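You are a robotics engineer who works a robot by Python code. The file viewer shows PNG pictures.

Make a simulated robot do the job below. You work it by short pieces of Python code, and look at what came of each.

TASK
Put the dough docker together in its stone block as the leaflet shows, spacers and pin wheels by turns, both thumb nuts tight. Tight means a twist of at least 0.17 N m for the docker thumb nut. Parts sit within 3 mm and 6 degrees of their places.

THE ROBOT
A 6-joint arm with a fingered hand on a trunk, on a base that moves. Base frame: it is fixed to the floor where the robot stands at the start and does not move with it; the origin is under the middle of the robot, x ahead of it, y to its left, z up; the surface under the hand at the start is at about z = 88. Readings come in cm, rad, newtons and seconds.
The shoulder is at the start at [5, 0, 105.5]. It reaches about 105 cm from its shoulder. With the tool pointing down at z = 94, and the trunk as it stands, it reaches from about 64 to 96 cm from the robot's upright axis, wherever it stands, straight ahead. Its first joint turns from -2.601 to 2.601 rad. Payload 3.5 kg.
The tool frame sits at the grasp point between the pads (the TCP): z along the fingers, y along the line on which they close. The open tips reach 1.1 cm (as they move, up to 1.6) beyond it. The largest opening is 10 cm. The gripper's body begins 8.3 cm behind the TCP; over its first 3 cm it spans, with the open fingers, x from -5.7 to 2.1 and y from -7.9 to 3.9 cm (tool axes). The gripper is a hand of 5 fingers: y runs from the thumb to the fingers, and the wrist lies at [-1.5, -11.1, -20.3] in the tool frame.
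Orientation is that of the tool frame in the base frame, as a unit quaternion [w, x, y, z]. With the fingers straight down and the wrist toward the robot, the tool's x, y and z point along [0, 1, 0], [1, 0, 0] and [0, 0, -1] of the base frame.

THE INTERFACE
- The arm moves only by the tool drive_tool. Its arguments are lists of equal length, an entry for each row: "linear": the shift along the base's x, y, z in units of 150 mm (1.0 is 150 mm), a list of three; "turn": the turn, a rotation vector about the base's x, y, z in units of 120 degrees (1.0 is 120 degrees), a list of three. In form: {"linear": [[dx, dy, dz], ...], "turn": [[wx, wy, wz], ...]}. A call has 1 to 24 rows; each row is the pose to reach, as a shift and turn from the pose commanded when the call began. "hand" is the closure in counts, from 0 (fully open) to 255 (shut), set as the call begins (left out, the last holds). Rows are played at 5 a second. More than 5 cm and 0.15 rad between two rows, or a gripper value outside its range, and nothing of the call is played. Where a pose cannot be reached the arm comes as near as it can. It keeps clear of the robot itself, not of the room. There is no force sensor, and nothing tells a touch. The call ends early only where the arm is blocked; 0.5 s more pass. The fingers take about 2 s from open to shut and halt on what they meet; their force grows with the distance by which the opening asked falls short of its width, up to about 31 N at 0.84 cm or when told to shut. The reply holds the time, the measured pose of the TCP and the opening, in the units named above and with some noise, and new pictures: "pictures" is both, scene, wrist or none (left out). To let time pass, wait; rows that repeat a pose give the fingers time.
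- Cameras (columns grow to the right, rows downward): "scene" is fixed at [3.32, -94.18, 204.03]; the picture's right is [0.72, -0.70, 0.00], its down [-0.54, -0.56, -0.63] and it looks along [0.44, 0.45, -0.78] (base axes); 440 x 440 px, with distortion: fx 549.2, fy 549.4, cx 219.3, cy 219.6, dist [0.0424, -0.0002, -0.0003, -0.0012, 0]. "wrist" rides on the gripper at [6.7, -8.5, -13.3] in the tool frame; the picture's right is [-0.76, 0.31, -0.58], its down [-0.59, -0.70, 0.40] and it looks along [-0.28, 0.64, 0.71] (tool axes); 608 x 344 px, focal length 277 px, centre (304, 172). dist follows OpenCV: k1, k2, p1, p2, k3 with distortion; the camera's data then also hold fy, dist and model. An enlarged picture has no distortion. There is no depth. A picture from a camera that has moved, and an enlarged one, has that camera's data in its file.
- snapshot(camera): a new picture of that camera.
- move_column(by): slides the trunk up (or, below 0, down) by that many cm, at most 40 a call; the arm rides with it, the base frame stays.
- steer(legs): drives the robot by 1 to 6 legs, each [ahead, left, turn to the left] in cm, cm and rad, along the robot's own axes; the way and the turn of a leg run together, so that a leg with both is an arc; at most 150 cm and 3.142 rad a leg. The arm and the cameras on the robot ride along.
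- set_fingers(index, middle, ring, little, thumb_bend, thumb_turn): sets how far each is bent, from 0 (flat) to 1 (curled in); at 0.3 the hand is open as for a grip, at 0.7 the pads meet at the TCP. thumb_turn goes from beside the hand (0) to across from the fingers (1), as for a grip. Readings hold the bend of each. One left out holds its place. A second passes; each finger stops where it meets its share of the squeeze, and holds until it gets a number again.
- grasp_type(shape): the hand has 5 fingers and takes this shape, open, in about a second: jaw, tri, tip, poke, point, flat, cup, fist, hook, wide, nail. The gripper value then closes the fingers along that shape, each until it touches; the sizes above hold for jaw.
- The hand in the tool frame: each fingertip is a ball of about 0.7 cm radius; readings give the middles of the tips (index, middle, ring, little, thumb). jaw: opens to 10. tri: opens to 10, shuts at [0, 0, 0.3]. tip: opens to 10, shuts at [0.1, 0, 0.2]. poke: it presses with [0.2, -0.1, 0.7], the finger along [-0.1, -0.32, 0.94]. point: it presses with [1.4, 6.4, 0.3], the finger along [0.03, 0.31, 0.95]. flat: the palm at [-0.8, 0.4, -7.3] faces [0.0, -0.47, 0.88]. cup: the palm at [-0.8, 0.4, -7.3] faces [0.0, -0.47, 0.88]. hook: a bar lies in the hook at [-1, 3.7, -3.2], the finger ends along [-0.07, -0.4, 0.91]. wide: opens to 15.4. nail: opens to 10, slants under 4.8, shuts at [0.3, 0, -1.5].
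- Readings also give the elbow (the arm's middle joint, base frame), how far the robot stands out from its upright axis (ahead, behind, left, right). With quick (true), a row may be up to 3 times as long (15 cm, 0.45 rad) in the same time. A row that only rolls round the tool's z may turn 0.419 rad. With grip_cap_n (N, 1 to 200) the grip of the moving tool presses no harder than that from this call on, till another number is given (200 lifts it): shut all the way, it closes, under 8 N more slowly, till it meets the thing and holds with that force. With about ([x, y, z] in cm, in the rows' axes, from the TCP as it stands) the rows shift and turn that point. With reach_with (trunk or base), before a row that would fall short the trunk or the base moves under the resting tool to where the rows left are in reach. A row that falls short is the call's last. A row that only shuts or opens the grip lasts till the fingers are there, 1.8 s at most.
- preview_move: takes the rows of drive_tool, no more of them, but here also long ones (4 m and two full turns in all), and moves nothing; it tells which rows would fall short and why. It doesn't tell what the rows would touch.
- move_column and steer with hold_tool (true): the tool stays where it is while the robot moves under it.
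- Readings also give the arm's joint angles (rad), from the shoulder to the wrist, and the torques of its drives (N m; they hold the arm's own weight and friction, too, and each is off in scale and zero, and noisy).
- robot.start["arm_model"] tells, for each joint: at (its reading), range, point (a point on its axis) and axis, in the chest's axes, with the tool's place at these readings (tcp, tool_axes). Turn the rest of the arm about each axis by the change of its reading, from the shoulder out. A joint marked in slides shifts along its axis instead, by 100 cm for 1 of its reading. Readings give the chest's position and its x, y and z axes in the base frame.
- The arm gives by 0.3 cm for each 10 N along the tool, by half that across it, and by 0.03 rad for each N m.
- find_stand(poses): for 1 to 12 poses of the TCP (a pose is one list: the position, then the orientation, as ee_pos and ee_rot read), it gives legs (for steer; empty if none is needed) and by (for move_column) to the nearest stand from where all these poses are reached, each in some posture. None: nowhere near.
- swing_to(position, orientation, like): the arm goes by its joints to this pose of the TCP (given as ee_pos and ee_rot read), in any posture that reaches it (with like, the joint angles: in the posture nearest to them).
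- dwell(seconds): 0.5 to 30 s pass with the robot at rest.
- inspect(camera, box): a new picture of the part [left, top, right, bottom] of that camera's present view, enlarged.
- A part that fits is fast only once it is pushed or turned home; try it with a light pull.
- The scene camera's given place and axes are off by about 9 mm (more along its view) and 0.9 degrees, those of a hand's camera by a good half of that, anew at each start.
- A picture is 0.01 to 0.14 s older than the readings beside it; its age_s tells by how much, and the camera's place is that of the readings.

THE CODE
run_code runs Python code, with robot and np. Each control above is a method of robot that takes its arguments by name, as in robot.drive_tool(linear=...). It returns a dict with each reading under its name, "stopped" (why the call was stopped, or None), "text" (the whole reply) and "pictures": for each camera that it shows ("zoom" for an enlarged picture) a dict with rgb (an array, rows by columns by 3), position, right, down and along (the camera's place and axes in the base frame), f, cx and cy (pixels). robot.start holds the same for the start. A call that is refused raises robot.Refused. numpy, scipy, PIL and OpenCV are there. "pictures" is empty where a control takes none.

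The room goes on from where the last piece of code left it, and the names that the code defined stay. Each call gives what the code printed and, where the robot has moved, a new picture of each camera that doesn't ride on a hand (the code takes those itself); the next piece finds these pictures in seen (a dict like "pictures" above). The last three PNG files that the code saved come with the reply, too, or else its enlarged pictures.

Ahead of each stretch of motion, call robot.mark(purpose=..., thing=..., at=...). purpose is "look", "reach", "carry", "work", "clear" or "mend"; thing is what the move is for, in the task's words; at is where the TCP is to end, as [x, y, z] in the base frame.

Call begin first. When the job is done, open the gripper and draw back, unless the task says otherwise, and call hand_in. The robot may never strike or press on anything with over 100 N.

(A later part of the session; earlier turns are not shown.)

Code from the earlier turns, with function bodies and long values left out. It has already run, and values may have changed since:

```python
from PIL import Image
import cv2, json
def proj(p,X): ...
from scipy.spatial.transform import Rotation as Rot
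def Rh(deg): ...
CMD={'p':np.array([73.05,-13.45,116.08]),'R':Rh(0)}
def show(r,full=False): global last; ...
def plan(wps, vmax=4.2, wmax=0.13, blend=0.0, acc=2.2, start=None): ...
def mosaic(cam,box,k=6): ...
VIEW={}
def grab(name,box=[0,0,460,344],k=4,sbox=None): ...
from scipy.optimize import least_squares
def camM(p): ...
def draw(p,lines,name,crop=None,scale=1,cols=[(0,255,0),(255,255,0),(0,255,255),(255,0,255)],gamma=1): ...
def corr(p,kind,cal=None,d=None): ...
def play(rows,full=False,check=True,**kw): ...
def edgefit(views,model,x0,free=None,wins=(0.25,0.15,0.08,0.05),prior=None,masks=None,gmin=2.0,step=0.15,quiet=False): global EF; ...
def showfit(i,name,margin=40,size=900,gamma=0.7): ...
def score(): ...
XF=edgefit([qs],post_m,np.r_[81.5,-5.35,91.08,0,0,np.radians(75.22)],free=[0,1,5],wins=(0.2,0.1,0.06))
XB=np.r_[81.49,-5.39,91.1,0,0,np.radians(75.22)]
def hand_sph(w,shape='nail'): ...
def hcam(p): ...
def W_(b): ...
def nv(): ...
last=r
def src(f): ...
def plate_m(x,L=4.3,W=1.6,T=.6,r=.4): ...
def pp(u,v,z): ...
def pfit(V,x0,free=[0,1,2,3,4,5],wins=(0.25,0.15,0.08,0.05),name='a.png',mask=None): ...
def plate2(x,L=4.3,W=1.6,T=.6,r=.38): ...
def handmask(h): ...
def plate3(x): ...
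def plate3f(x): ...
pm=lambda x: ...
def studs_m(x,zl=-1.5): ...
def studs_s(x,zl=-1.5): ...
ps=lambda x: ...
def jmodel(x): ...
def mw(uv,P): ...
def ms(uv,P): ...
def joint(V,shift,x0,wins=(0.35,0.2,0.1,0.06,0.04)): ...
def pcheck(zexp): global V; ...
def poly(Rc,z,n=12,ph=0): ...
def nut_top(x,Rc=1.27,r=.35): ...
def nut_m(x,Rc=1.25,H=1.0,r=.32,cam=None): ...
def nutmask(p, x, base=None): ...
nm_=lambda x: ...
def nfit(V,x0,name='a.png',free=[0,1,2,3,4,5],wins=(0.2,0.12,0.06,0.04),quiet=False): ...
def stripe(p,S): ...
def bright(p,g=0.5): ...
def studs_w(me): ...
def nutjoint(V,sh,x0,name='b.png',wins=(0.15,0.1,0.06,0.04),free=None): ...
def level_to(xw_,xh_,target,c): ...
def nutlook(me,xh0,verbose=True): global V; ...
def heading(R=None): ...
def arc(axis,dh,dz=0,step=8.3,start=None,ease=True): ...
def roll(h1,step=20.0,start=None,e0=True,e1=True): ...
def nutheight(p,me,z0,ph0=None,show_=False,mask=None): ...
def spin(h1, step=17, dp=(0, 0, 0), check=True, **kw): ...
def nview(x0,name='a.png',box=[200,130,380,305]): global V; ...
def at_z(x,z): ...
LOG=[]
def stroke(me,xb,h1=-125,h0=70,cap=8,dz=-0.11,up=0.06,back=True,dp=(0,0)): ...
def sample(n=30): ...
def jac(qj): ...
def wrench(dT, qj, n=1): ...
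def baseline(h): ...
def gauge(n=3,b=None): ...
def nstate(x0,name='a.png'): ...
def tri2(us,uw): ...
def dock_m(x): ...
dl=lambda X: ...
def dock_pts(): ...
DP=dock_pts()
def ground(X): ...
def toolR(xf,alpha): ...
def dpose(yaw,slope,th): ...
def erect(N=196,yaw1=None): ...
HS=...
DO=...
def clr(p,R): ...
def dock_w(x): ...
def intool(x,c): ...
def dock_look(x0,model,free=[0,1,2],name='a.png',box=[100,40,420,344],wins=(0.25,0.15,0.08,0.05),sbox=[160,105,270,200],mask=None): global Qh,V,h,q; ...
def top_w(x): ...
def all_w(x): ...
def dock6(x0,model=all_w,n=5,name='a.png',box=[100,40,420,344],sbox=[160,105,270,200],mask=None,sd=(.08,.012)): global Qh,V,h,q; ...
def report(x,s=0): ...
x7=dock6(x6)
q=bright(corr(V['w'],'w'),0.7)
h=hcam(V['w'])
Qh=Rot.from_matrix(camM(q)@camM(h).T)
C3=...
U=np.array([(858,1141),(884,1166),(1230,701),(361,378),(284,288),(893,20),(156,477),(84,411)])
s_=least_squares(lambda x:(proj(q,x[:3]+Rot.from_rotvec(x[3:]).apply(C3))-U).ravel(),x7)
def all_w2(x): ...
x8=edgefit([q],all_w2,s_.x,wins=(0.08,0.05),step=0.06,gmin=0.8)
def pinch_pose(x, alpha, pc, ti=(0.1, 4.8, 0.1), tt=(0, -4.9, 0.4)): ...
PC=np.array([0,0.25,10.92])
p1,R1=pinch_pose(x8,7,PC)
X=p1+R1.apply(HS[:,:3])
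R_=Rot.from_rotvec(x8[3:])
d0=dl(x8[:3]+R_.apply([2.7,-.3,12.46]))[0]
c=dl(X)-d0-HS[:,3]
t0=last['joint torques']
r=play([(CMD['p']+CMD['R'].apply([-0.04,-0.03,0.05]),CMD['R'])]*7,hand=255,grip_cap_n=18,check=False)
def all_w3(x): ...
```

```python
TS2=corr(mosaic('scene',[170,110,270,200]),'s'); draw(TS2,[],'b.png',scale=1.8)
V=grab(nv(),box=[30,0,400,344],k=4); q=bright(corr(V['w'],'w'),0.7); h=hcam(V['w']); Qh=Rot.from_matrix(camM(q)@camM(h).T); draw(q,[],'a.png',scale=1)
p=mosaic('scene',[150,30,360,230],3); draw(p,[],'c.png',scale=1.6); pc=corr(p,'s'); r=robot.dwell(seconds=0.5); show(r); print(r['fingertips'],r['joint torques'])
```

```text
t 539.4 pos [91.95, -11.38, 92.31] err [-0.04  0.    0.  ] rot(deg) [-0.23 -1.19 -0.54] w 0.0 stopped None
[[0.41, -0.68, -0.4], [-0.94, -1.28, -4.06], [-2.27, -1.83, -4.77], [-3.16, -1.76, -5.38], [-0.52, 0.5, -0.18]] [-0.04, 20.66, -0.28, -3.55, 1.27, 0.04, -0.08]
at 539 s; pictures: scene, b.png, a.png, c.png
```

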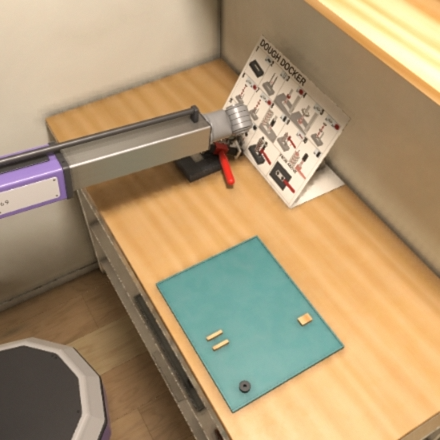

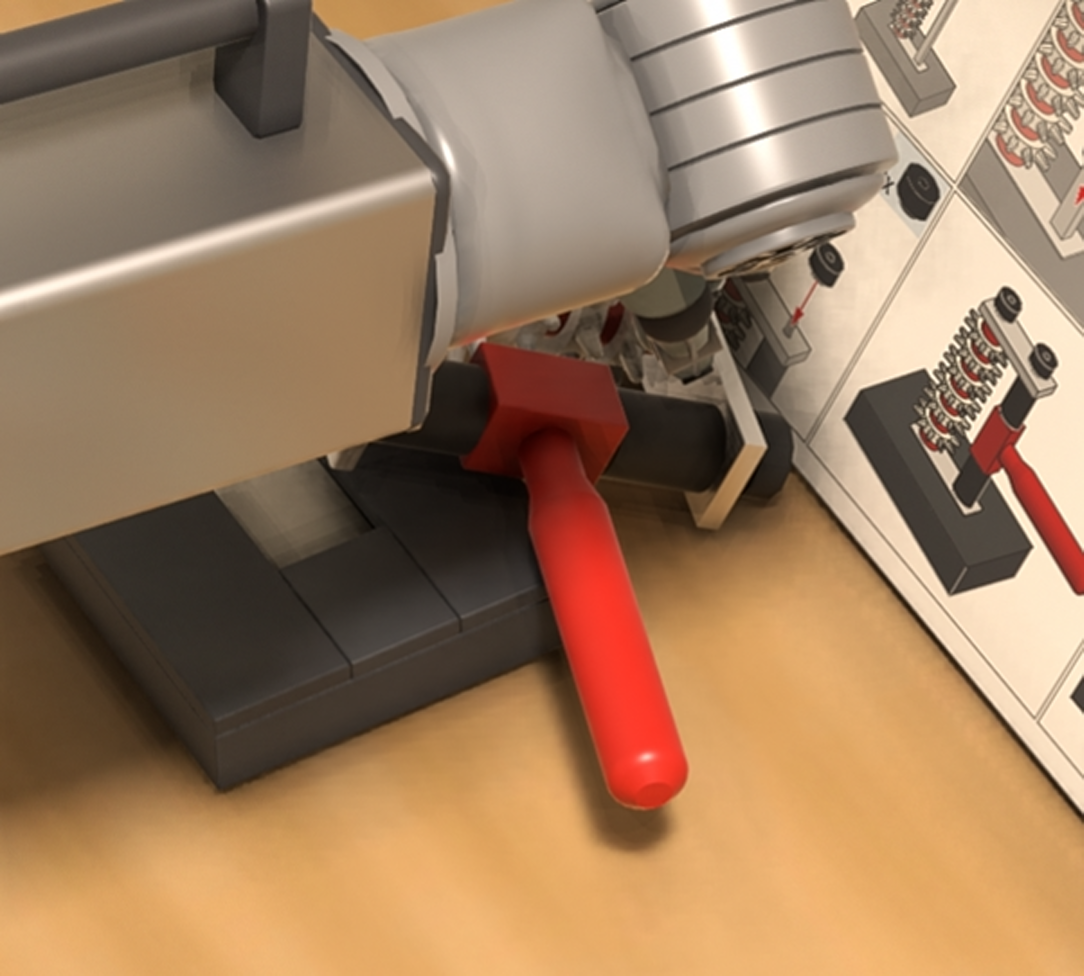

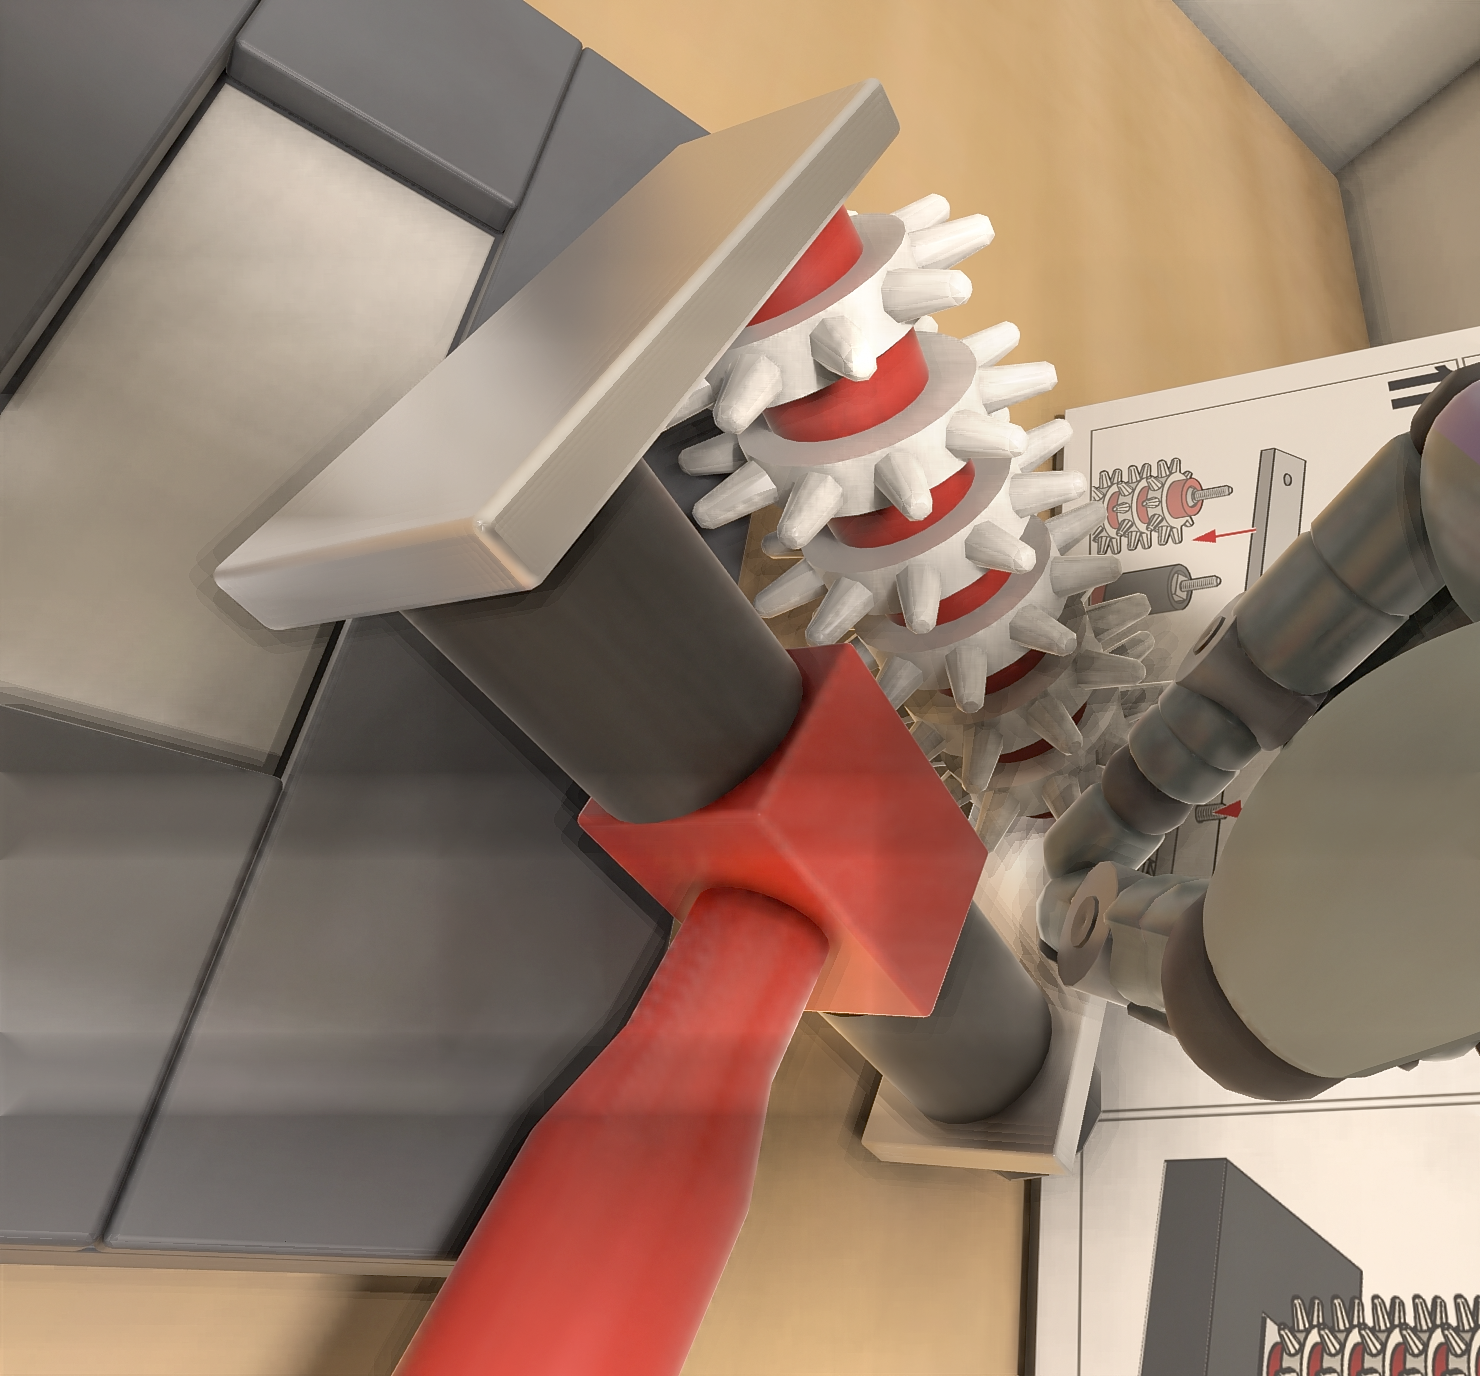

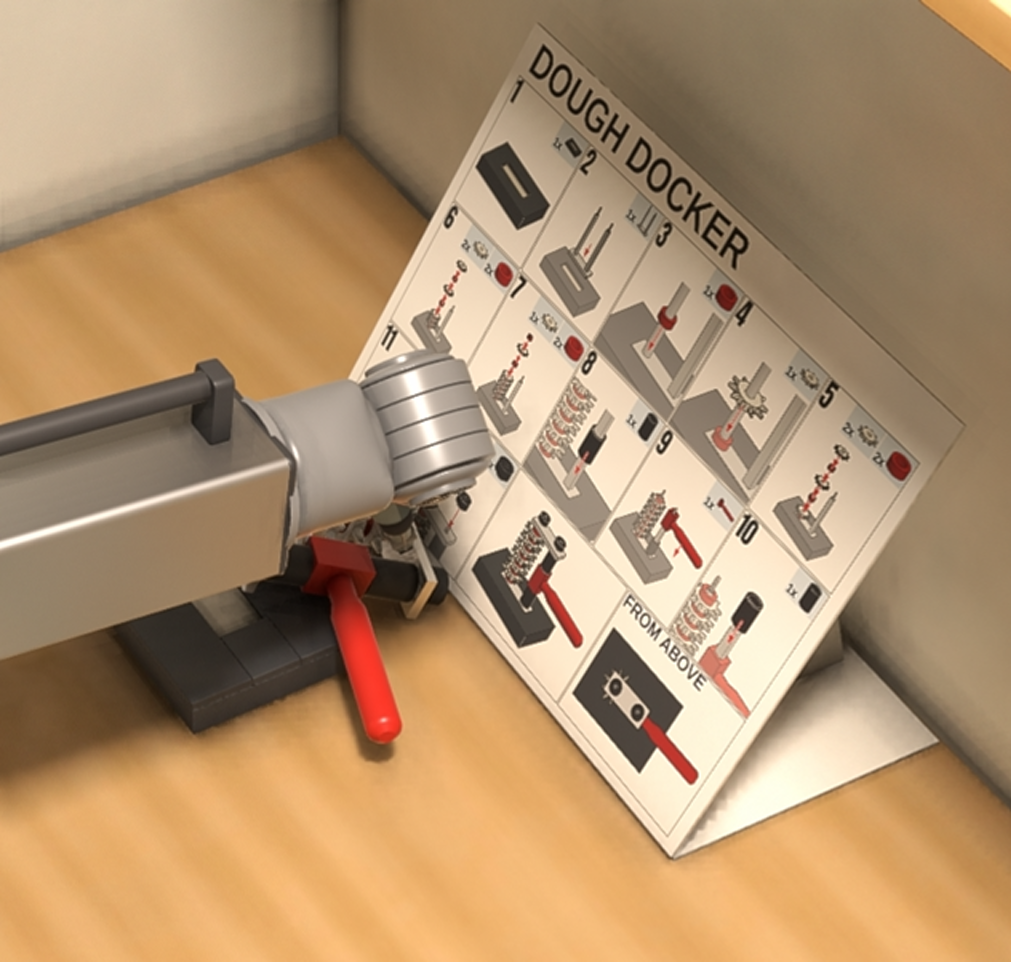

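```python
s0=robot.snapshot(camera='scene'); w0=robot.snapshot(camera='wrist')
Image.fromarray(cv2.resize(s0['pictures']['scene']['rgb'],None,fx=2,fy=2,interpolation=cv2.INTER_CUBIC)).save('a.png')
Image.fromarray(cv2.resize(w0['pictures']['wrist']['rgb'],None,fx=2,fy=2,interpolation=cv2.INTER_CUBIC)).save('b.png')
draw(TS2,[],'c.png',scale=1.8)
print(last['text'])
```

```text
clock: 539.4
ee_pos: [91.95, -11.38, 92.31]
ee_rot: [0.078, 0.307, 0.948, 0.017]
gripper_width: 0.0
shape: tip
bend: [0.77, 0.95, 0.98, 0.99, 0.72, 1.0]
fingertips: [[0.41, -0.68, -0.4], [-0.94, -1.28, -4.06], [-2.27, -1.83, -4.77], [-3.16, -1.76, -5.38], [-0.52, 0.5, -0.18]]
joint angles: [0.262, 1.459, 0.0, 0.335, 0.696, -1.138, -1.449]
joint torques: [-0.04, 20.66, -0.28, -3.55, 1.27, 0.04, -0.08]
elbow: [73.56, -18.29, 112.96]
trunk travel left (down, up): [-70.5, 0.5]
robot x, y, heading: [0.25, 0.12, -0.002]
stands out: [96.8, 31.0, 31.0, 31.0]
chest position: [0.15, 0.06, 120.67]
chest axes: [[1.0, 0.0, -0.0013], [0.0, 1.0, -0.0002], [0.0013, 0.0002, 1.0]]
at 542 s; pictures: a.png, b.png, c.png
```

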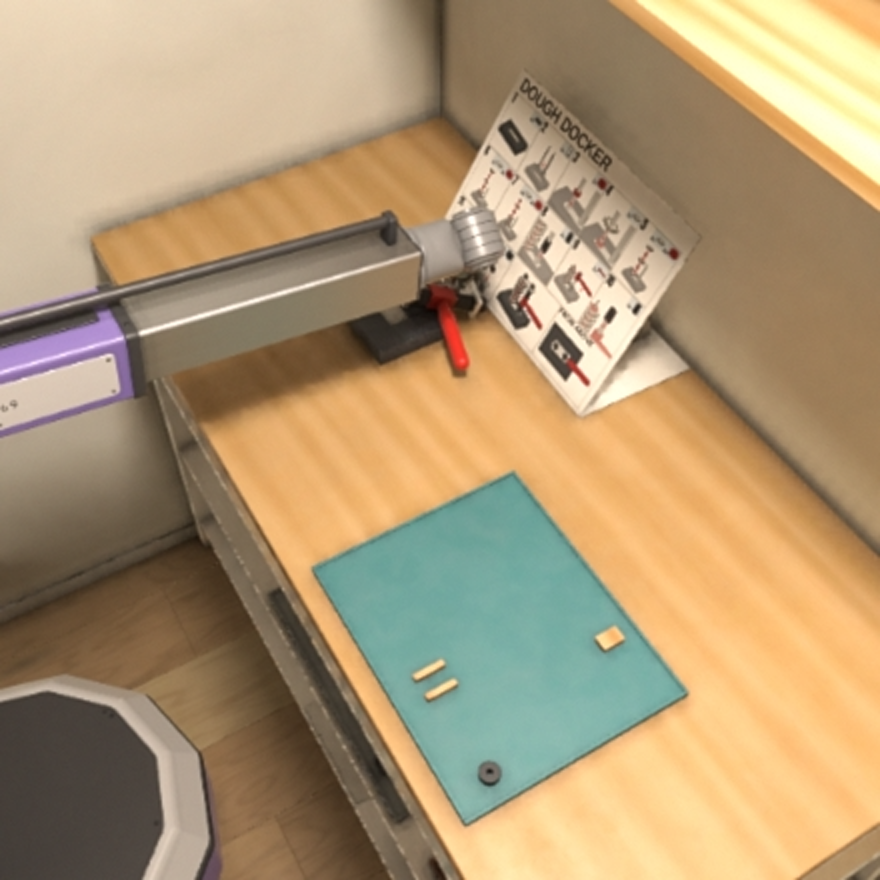

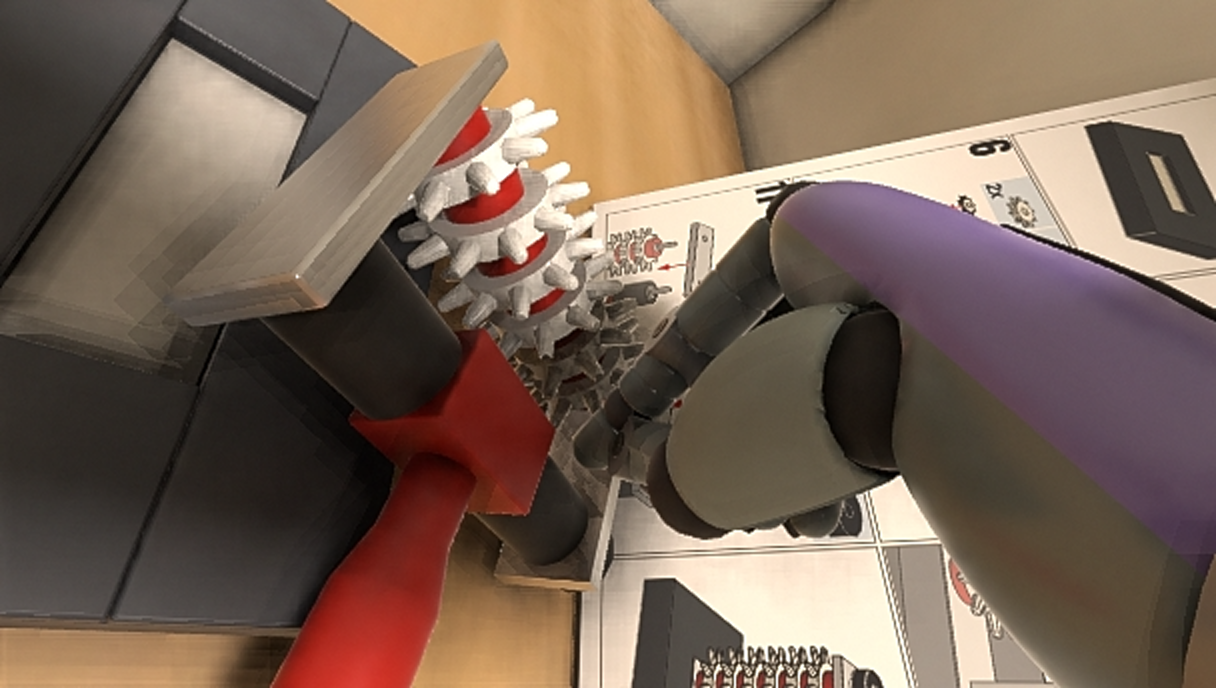

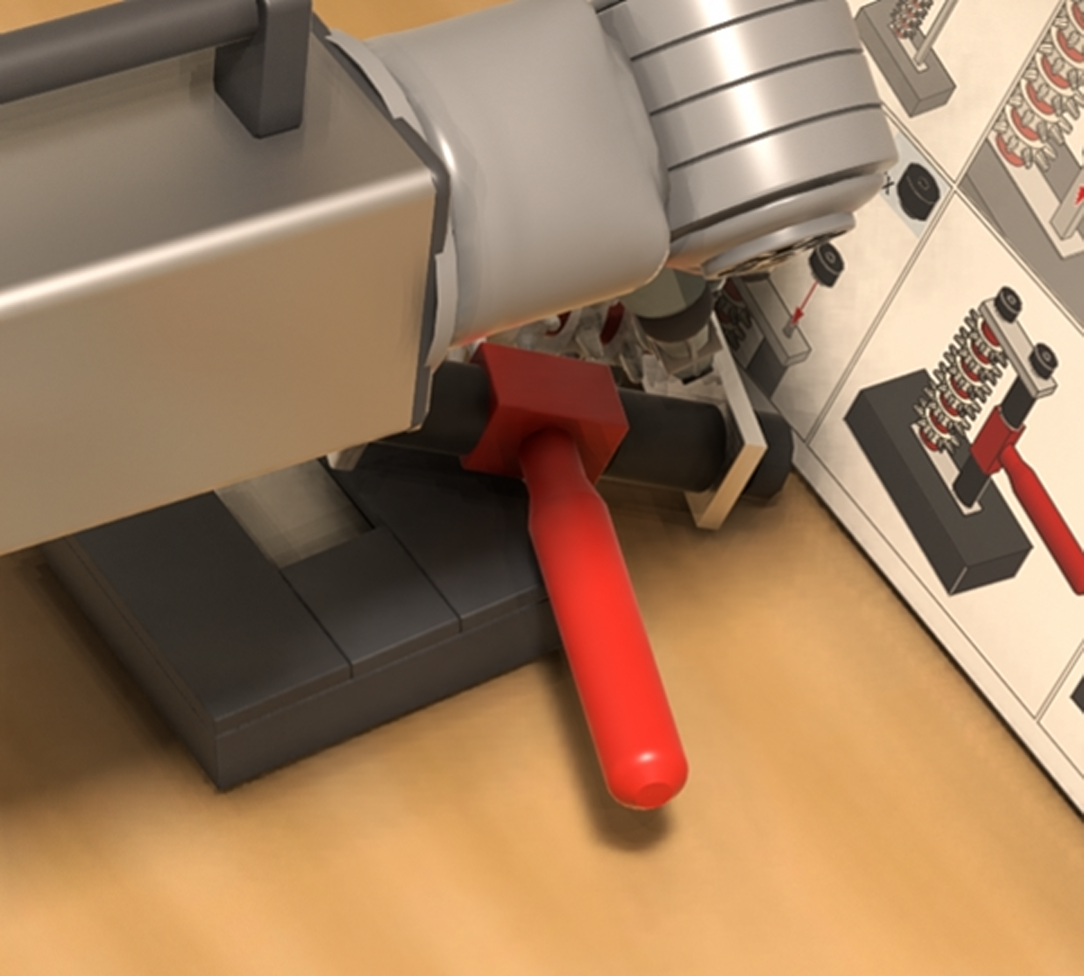

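```python
Pw=np.array([(-4.3,1.6,-.6),(-4.3,1.6,0),(-4.3,-1.6,-.6),(-4.3,-1.6,0),(4.3,1.6,-.6),(4.3,1.6,0),(4.3,-1.6,-.6),(-4.3,-1.6,10.7),(-4.3,-1.6,11.3),(-4.3,1.6,10.7),(-4.3,1.6,11.3)])
Uw=np.array([(480,520),(537,587),(214,574),(270,630),(876,78),(900,127),(682,144),(862,1140),(880,1160),(1055,1157),(1072,1172)],float)
Ps=np.array([(-4.3,1.6,10.7),(-4.3,1.6,11.3),(-4.3,-1.6,10.7),(-4.3,-1.6,11.3),(-3.95,1.25,3.2),(-3.95,1.25,7.2),(-1.45,1.25,3.2),(-1.45,1.25,7.2),(-3.95,-1.25,3.2),(-16.6,0,5.2)])
Us=(np.array([(745,441),(764,450),(698,522),(715,529),(497,403),(627,425),(481,343),(611,366),(462,466),(652,793)],float)+.5)/1.8-.5
def fpnp(x,ww=1,ws=3):
    R=Rot.from_rotvec(x[3:6]); return np.r_[((proj(q,x[:3]+R.apply(Pw))-Uw)*ww/4).ravel(),((proj(TS2,x[:3]+R.apply(Ps))-Us)*ws/4).ravel()]
for ww,ws in [(1,0.001),(0.001,3),(1,3)]:
    s_=least_squares(lambda x:fpnp(x,ww,ws),x8,loss='soft_l1'); x=s_.x; R=Rot.from_rotvec(x[3:]); print(ww,ws,x[:3].round(2),'x',R.apply([1,0,0]).round(3),'y',R.apply([0,1,0]).round(3),'z',R.apply([0,0,1]).round(3)); print(s_.fun.round(1))
X9=x.copy(); R9=R
Xp=X9[:3]+R9.apply(DP); g=Xp[:,2]-ground(Xp); i=np.argsort(g)[:8]; print(np.c_[DP[i],Xp[i],g[i]].round(2))
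print(DP.shape, DO.shape, HS.shape if hasattr(HS,'shape') else type(HS))
print(XB,XF)
```

```text
1 0.001 [84.26 -5.99 94.52] x [0.52 0.85 0.01] y [ 0.34 -0.23  0.91] z [ 0.78 -0.47 -0.41]
[ 0.2  0.2 -0.1 -1.1 -0.9  0.9  0.1 -0.2  1.  -0.1  0.6 -0.  -0.9  1.5 -0.  -0.   0.2 -1.   0.1 -0.2 -0.3  0.3  0.  -0.   0.  -0.   0.   0.   0.
 -0.   0.  -0.   0.  -0.  -0.  -0.  -0.  -0.  -0.   0.   0.  -0. ]
0.001 3 [85.93 -4.45 92.44] x [0.54 0.84 0.05] y [ 0.32 -0.26  0.91] z [ 0.78 -0.47 -0.41]
[ 0.   0.   0.  -0.   0.  -0.   0.  -0.   0.   0.   0.   0.   0.   0.  -0.  -0.  -0.  -0.  -0.  -0.  -0.  -0.   0.5  1.7  0.4 -0.7 -0.6  0.7  0.
 -1.   1.1  0.9  0.4  0.6 -0.5 -1.2 -1.5 -1.6  0.2  0.9 -0.4 -0.4]
1 3 [84.28 -5.98 94.51] x [0.52 0.85 0.02] y [ 0.34 -0.23  0.91] z [ 0.78 -0.47 -0.41]
[-0.5  0.5 -0.8 -0.8 -0.7  0.5  0.1 -0.7  1.8  0.1  1.3  0.2  0.1  1.4 -0.7 -0.4 -0.5 -1.3 -0.8 -0.1 -1.2  0.4  1.8  0.5  1.8 -1.9  0.7  1.3  1.4
 -0.4  0.3 -0.3  0.6 -0.4 -1.9 -1.9 -2.  -2.3 -0.6  1.1  3.3 -2.5]
[[  2.43  -2.61   2.8   86.85  -4.62  91.04  -0.06]
 [  2.97  -2.61   2.8   87.14  -4.15  91.05  -0.05]
 [ -7.4   -1.     5.65  84.48 -14.7   91.1    0.  ]
 [ -7.4   -0.89   5.85  84.68 -14.82  91.13   0.03]
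 [ -7.4   -1.08   5.43  84.29 -14.58  91.13   0.03]
 [  1.89  -2.49   2.8   86.61  -5.1   91.13   0.03]
 [  3.51  -2.49   2.8   87.46  -3.72  91.17   0.07]
 [ -7.4   -0.74   6.02  84.86 -14.93  91.2    0.1 ]]
(504, 3) (540, 3) (30, 4)
[81.49 -5.39 91.1   0.    0.    1.31] [81.55 -5.31 91.08  0.    0.    1.31]
at 542 s; pictures: none, as the robot has not moved
```

```python
import json
print(json.dumps(robot.start['arm_model']))
print(robot.start['text'] if 'text' in robot.start else robot.start.keys())
for i,(p_,R_,r_) in enumerate(LOG):
    if r_.get('shape') in('tri','jaw') and r_['gripper_width']>0 and i<len(LOG)-40 and (i==0 or abs(r_['gripper_width']-LOG[i-1][2]['gripper_width'])>0.25):
        print(i,r_['clock'],r_['shape'],r_['gripper_width'],np.round(p_,1),round(heading(R_)),r_['fingertips'],r_['bend'])
print(HS.round(1))
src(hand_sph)
```

```text
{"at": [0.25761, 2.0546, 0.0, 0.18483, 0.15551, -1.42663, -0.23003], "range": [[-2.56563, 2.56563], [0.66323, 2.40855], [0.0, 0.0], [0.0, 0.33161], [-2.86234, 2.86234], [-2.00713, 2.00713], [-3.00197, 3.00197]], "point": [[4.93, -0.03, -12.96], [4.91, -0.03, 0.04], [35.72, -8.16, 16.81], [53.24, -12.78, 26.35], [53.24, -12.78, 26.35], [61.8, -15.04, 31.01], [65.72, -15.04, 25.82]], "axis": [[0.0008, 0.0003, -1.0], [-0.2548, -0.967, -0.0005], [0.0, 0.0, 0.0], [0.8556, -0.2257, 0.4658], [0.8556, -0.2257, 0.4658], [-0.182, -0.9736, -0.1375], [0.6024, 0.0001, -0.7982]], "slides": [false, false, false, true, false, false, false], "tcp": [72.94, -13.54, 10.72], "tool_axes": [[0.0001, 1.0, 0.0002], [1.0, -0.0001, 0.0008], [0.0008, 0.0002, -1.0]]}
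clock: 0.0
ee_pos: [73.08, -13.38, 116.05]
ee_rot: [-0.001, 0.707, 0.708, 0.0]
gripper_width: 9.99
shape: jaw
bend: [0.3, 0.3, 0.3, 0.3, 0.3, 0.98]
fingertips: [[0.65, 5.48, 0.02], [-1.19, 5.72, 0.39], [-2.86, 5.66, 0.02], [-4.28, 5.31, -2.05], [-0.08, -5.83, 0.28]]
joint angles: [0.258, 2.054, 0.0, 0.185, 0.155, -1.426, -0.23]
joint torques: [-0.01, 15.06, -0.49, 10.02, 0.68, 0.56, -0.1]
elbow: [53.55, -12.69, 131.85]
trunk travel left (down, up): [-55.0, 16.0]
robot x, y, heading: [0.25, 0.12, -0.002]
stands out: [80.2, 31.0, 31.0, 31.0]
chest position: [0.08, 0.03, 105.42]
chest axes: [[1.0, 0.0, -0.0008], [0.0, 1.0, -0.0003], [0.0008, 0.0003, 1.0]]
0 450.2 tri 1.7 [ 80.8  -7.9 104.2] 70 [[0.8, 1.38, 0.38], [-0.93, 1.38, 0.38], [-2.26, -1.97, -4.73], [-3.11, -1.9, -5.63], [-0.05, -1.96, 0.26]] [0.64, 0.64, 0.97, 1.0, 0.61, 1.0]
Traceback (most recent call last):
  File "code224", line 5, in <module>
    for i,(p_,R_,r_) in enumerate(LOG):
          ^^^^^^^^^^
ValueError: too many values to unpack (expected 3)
at 542 s; pictures: none, as the robot has not moved
```

```python
for k,v in VIEW.items():
    r_=v.get('r')
    if r_ and 'fingertips' in r_ and r_.get('shape') in('tri','jaw','tip','wide'):
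        print(k,r_['clock'],r_['shape'],r_['gripper_width'],np.round(r_['ee_pos'],1),round(heading(v['cmd'][1])),r_['fingertips'][:3],r_['fingertips'][4],r_['bend'])
print(HS.round(1).tolist())
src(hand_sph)
```

```text
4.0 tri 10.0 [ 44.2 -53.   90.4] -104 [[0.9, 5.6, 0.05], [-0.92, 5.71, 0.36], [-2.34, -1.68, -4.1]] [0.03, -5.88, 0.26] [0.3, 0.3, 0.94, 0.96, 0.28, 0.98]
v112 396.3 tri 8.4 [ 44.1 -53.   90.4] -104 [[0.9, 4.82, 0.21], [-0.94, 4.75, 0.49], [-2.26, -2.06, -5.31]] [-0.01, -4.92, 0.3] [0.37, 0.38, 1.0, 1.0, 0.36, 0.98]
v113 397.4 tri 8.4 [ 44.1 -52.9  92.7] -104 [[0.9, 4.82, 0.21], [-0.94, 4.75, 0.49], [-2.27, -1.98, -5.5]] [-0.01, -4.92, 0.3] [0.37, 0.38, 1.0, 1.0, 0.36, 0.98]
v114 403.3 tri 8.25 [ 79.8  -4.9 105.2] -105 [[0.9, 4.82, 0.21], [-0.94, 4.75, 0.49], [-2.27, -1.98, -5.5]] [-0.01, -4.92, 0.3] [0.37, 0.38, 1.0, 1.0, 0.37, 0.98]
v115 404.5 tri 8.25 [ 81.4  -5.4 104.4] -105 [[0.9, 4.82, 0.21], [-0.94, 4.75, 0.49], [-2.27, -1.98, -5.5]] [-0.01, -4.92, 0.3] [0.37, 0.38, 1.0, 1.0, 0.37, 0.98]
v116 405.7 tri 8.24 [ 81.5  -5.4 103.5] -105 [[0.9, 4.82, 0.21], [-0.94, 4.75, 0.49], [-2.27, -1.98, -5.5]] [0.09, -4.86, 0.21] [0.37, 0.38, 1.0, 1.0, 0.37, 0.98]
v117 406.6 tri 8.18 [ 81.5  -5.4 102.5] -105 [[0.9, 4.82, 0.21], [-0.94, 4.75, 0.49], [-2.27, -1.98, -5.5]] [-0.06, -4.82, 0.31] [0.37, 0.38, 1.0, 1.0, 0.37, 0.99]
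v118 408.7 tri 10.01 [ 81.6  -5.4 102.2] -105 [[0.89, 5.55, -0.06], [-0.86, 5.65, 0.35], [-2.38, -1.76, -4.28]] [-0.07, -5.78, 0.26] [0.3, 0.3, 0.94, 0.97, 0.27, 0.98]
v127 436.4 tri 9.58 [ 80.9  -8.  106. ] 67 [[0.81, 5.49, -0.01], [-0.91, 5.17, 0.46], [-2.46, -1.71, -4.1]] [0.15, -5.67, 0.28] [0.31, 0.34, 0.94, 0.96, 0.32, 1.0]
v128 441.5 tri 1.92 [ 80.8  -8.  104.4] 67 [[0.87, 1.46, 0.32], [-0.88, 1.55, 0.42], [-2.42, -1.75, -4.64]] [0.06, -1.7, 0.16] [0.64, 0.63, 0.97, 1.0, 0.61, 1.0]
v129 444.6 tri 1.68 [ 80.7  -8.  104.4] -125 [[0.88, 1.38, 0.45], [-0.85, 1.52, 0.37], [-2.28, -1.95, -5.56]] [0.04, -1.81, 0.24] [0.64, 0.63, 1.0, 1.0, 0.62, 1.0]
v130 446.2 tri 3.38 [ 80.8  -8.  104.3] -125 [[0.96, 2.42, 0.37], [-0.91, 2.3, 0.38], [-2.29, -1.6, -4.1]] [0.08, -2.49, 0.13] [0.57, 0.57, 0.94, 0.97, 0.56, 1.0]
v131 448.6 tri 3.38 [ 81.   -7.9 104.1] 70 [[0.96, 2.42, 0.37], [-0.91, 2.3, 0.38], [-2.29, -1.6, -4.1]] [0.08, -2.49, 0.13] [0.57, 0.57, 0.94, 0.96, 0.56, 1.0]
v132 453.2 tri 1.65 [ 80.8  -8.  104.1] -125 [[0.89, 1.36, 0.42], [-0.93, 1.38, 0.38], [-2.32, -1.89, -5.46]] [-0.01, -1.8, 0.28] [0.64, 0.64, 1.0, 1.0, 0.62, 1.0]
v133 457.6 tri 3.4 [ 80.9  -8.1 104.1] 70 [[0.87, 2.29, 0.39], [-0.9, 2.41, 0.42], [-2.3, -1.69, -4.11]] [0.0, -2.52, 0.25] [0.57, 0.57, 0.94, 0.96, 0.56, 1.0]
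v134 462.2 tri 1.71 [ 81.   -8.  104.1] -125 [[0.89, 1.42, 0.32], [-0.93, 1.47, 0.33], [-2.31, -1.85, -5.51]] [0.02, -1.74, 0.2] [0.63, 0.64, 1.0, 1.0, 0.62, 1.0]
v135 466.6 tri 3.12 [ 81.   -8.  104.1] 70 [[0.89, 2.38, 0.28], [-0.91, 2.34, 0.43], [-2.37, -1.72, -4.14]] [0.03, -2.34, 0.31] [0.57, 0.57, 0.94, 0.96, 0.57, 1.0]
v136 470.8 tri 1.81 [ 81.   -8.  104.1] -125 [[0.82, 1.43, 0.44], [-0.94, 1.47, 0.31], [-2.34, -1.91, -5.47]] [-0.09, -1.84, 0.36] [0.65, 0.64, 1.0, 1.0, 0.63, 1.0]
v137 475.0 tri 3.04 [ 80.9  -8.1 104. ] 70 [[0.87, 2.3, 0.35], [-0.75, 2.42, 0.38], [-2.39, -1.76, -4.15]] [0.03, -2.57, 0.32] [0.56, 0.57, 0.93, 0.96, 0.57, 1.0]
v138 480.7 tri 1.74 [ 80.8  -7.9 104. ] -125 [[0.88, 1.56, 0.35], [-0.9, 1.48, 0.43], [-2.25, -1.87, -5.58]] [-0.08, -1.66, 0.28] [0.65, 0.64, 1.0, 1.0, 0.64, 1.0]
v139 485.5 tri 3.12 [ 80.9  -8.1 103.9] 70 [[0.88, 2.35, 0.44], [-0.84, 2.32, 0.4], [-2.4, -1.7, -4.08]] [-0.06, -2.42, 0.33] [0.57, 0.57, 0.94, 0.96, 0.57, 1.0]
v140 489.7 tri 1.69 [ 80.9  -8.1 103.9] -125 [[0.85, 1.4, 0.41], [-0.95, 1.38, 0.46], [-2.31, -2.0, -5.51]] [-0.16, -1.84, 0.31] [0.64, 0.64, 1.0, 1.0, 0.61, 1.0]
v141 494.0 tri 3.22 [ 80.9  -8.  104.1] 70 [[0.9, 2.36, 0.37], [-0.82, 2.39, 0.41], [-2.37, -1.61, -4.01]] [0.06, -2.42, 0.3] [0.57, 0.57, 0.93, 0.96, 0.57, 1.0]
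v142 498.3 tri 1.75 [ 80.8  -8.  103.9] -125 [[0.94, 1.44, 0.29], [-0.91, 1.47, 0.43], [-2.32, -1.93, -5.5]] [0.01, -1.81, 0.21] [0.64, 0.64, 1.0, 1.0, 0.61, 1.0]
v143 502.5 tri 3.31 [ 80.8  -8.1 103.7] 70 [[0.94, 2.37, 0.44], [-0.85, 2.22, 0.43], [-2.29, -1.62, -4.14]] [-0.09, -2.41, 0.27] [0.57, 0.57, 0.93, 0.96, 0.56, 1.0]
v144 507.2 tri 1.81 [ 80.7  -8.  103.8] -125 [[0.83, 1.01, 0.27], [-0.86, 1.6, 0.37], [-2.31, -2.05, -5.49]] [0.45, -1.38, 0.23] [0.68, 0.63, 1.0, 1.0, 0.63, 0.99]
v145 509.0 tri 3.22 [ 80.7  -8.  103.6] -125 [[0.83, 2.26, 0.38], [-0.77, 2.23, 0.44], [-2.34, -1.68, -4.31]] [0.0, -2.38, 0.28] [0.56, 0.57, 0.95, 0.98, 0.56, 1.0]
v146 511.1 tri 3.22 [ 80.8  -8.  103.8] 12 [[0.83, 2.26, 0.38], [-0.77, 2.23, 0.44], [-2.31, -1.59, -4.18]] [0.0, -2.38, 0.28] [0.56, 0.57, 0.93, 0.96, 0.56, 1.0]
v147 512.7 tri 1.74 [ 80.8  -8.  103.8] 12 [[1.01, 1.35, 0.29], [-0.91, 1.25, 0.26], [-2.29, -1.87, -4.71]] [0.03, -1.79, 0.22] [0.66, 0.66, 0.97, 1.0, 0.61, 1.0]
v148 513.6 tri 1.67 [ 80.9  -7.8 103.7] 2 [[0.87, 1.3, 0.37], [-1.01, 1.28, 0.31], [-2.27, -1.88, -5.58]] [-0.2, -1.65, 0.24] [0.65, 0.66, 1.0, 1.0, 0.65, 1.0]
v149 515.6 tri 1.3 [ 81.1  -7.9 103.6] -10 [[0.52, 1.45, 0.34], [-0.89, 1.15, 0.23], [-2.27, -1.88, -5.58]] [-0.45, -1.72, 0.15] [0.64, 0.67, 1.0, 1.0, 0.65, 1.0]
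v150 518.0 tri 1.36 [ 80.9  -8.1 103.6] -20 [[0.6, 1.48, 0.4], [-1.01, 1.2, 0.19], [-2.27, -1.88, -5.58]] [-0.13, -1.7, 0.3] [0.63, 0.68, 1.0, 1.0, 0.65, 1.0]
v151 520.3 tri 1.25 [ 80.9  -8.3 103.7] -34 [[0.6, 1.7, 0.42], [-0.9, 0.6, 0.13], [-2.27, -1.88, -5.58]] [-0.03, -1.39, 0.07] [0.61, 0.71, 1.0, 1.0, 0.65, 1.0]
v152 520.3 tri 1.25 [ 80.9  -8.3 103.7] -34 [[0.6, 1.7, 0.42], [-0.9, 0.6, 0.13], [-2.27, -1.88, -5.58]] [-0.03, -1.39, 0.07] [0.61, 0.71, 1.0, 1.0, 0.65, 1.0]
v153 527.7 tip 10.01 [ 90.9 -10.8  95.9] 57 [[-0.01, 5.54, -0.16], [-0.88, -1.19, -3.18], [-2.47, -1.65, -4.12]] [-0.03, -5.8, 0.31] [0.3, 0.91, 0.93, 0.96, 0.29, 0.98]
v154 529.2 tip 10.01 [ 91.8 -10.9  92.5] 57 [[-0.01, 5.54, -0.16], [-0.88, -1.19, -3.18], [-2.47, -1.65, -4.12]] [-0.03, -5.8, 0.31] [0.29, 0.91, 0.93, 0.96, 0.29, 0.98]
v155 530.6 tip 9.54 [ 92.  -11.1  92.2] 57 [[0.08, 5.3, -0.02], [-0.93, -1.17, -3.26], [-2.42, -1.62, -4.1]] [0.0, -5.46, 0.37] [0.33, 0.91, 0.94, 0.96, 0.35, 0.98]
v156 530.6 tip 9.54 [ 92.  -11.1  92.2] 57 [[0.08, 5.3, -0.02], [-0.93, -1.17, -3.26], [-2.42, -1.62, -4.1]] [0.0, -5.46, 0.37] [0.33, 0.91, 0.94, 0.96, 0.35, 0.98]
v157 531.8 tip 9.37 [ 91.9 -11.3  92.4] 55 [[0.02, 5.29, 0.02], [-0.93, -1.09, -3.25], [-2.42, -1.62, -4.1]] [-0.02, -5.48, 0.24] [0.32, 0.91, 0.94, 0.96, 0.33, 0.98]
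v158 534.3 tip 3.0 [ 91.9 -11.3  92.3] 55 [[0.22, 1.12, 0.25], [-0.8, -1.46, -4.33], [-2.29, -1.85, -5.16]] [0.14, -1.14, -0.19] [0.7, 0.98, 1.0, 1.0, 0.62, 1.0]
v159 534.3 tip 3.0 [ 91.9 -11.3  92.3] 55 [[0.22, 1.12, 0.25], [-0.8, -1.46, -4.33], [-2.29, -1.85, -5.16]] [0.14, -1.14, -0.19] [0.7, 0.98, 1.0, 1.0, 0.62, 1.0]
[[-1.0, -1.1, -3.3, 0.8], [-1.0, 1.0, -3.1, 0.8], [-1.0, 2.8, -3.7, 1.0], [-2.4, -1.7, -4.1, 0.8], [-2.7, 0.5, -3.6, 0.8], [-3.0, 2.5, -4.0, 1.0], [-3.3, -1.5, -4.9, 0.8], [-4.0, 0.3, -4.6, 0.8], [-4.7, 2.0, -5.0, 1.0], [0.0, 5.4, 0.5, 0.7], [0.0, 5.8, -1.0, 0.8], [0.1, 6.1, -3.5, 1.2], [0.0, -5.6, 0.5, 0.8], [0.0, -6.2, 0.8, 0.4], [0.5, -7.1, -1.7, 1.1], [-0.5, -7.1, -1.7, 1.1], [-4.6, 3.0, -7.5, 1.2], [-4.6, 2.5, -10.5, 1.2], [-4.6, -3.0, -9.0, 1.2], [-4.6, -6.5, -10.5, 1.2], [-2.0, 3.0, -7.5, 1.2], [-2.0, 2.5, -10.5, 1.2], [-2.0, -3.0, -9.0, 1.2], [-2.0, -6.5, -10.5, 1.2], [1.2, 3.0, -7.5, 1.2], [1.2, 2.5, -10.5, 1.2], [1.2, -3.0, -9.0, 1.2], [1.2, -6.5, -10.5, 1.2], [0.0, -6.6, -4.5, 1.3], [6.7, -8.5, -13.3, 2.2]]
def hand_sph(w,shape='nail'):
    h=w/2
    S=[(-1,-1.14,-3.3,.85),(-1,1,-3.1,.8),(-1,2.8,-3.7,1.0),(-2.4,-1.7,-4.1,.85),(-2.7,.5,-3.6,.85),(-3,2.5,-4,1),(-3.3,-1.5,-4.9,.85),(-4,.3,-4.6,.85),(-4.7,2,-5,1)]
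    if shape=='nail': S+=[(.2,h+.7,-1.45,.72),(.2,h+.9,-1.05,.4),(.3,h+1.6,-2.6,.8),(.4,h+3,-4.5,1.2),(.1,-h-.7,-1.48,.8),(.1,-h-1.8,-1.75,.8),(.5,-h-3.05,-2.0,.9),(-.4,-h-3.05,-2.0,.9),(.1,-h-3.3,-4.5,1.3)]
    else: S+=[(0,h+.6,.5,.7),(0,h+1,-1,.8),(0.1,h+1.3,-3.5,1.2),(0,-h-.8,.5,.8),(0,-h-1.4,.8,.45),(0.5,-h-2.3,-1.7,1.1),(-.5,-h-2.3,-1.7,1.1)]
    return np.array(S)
at 542 s; pictures: none, as the robot has not moved
```

```python
print([k for k in VIEW if 's' in VIEW[k]])
def sh(k,c,size=700,g=0.7):
    im=VIEW[k][c]['rgb']; s=size/max(im.shape[:2]); im=cv2.resize(im,None,fx=s,fy=s,interpolation=cv2.INTER_AREA if s<1 else cv2.INTER_CUBIC); im=(255*(im/255.)**g).astype(np.uint8)
    o=np.zeros((size,size,3),np.uint8); o[:im.shape[0],:im.shape[1]]=im; return o
Image.fromarray(np.hstack([sh('v115','w'),sh('v157','w')])).save('a.png')
ks=[k for k in['v112','v113','v114','v115','v116','v117'] if 's' in VIEW[k]]
print(ks)
if ks: Image.fromarray(np.hstack([sh(k,'s') for k in ks[:2]])).save('b.png')
```

```text
['v0', 'v1', 'v2', 'v3', 'v3b', 'v4', 'v7', 'v8', 'v9', 'v9b', 'v10', 'v11', 'v12', 'v13', 'v14', 'v15', 'v16', 'v17', 'v18', 'v19', 'v20', 'v22', 'v23', 'v27', 'v28', 'v29', 'v33', 'v34', 'v35', 'v36', 'v37', 'v38', 'v44', 'v53', 'v56', 'v59', 'v64', 'v67', 'v70', 'v73', 'v76', 'v79', 'v82', 'v86', 'v89', 'v90', 'v96', 'v97', 'v98', 'v100', 'v105', 'v106', 'v107', 'v114', 'v115', 'v117', 'v121', 'v122', 'v123', 'v124', 'v125', 'v153', 'v154', 'v155', 'v157', 'v158']
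['v114', 'v115', 'v117']
at 542 s; pictures: a.png, b.png
```

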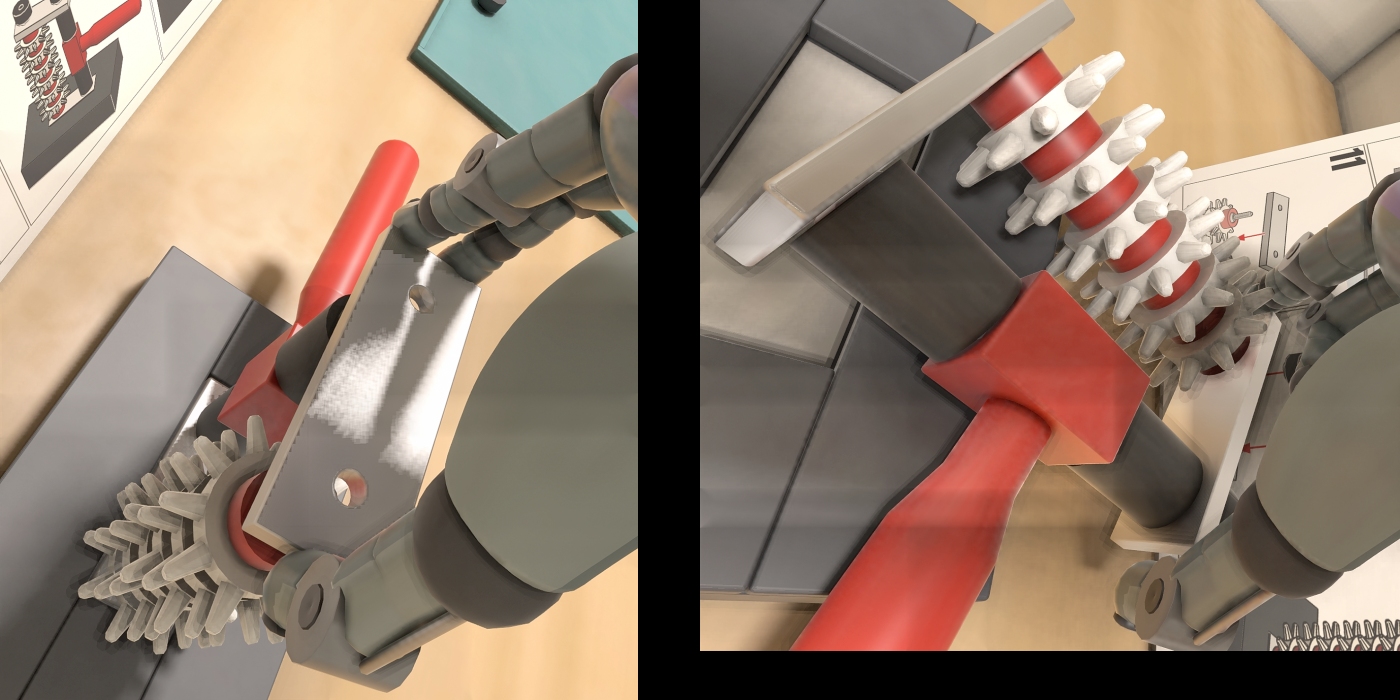

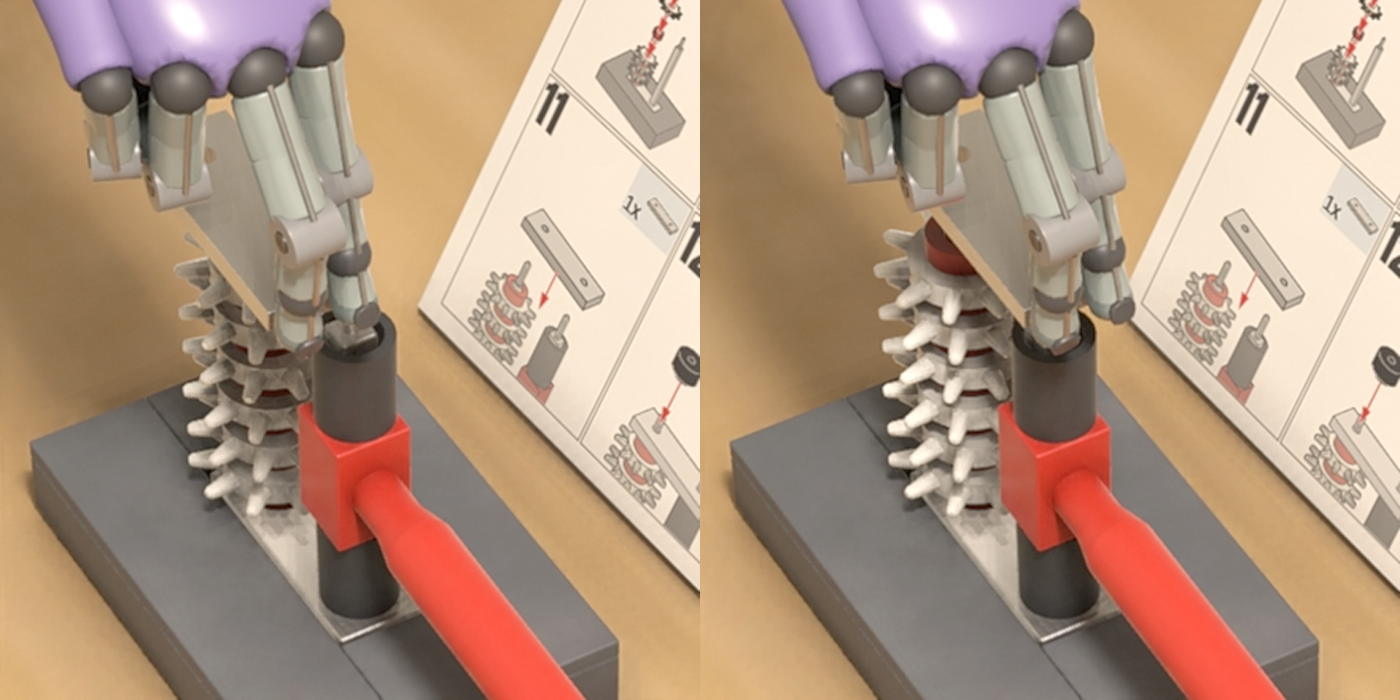

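```python
for k in['v0','v1','v2','v3','v4']:
    print(k,{c:(VIEW[k][c]['rgb'].shape,round(VIEW[k][c]['cx']),round(VIEW[k][c]['cy']),round(VIEW[k][c]['f'])) for c in VIEW[k] if c in 'sw'})
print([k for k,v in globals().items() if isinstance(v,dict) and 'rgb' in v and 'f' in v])
S0=robot.start['pictures']['scene']; S1=s0['pictures']['scene']
print({k:v for k,v in S0.items() if k!='rgb'})
a=cv2.resize(S0['rgb'][20:220,200:370],None,fx=4,fy=4,interpolation=cv2.INTER_CUBIC); b=cv2.resize(S1['rgb'][20:220,200:370],None,fx=4,fy=4,interpolation=cv2.INTER_CUBIC)
Image.fromarray(np.hstack([a,b])).save('a.png')
```

```text
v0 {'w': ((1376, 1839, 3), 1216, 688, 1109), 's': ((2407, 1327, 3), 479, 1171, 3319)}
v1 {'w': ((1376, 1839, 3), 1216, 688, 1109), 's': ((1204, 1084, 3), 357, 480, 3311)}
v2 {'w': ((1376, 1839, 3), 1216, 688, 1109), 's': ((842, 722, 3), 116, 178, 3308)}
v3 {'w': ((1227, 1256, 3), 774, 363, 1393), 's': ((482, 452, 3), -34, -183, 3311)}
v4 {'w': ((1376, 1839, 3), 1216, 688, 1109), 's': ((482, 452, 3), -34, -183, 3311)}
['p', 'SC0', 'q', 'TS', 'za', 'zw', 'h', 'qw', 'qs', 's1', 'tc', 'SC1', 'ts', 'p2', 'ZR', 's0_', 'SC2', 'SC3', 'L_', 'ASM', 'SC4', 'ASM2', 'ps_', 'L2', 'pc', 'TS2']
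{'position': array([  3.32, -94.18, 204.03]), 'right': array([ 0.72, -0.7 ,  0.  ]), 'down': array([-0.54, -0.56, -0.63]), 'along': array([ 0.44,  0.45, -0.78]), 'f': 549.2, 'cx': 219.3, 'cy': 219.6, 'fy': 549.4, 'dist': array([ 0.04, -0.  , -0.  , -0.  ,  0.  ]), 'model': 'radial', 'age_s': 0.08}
at 542 s; pictures: a.png
```

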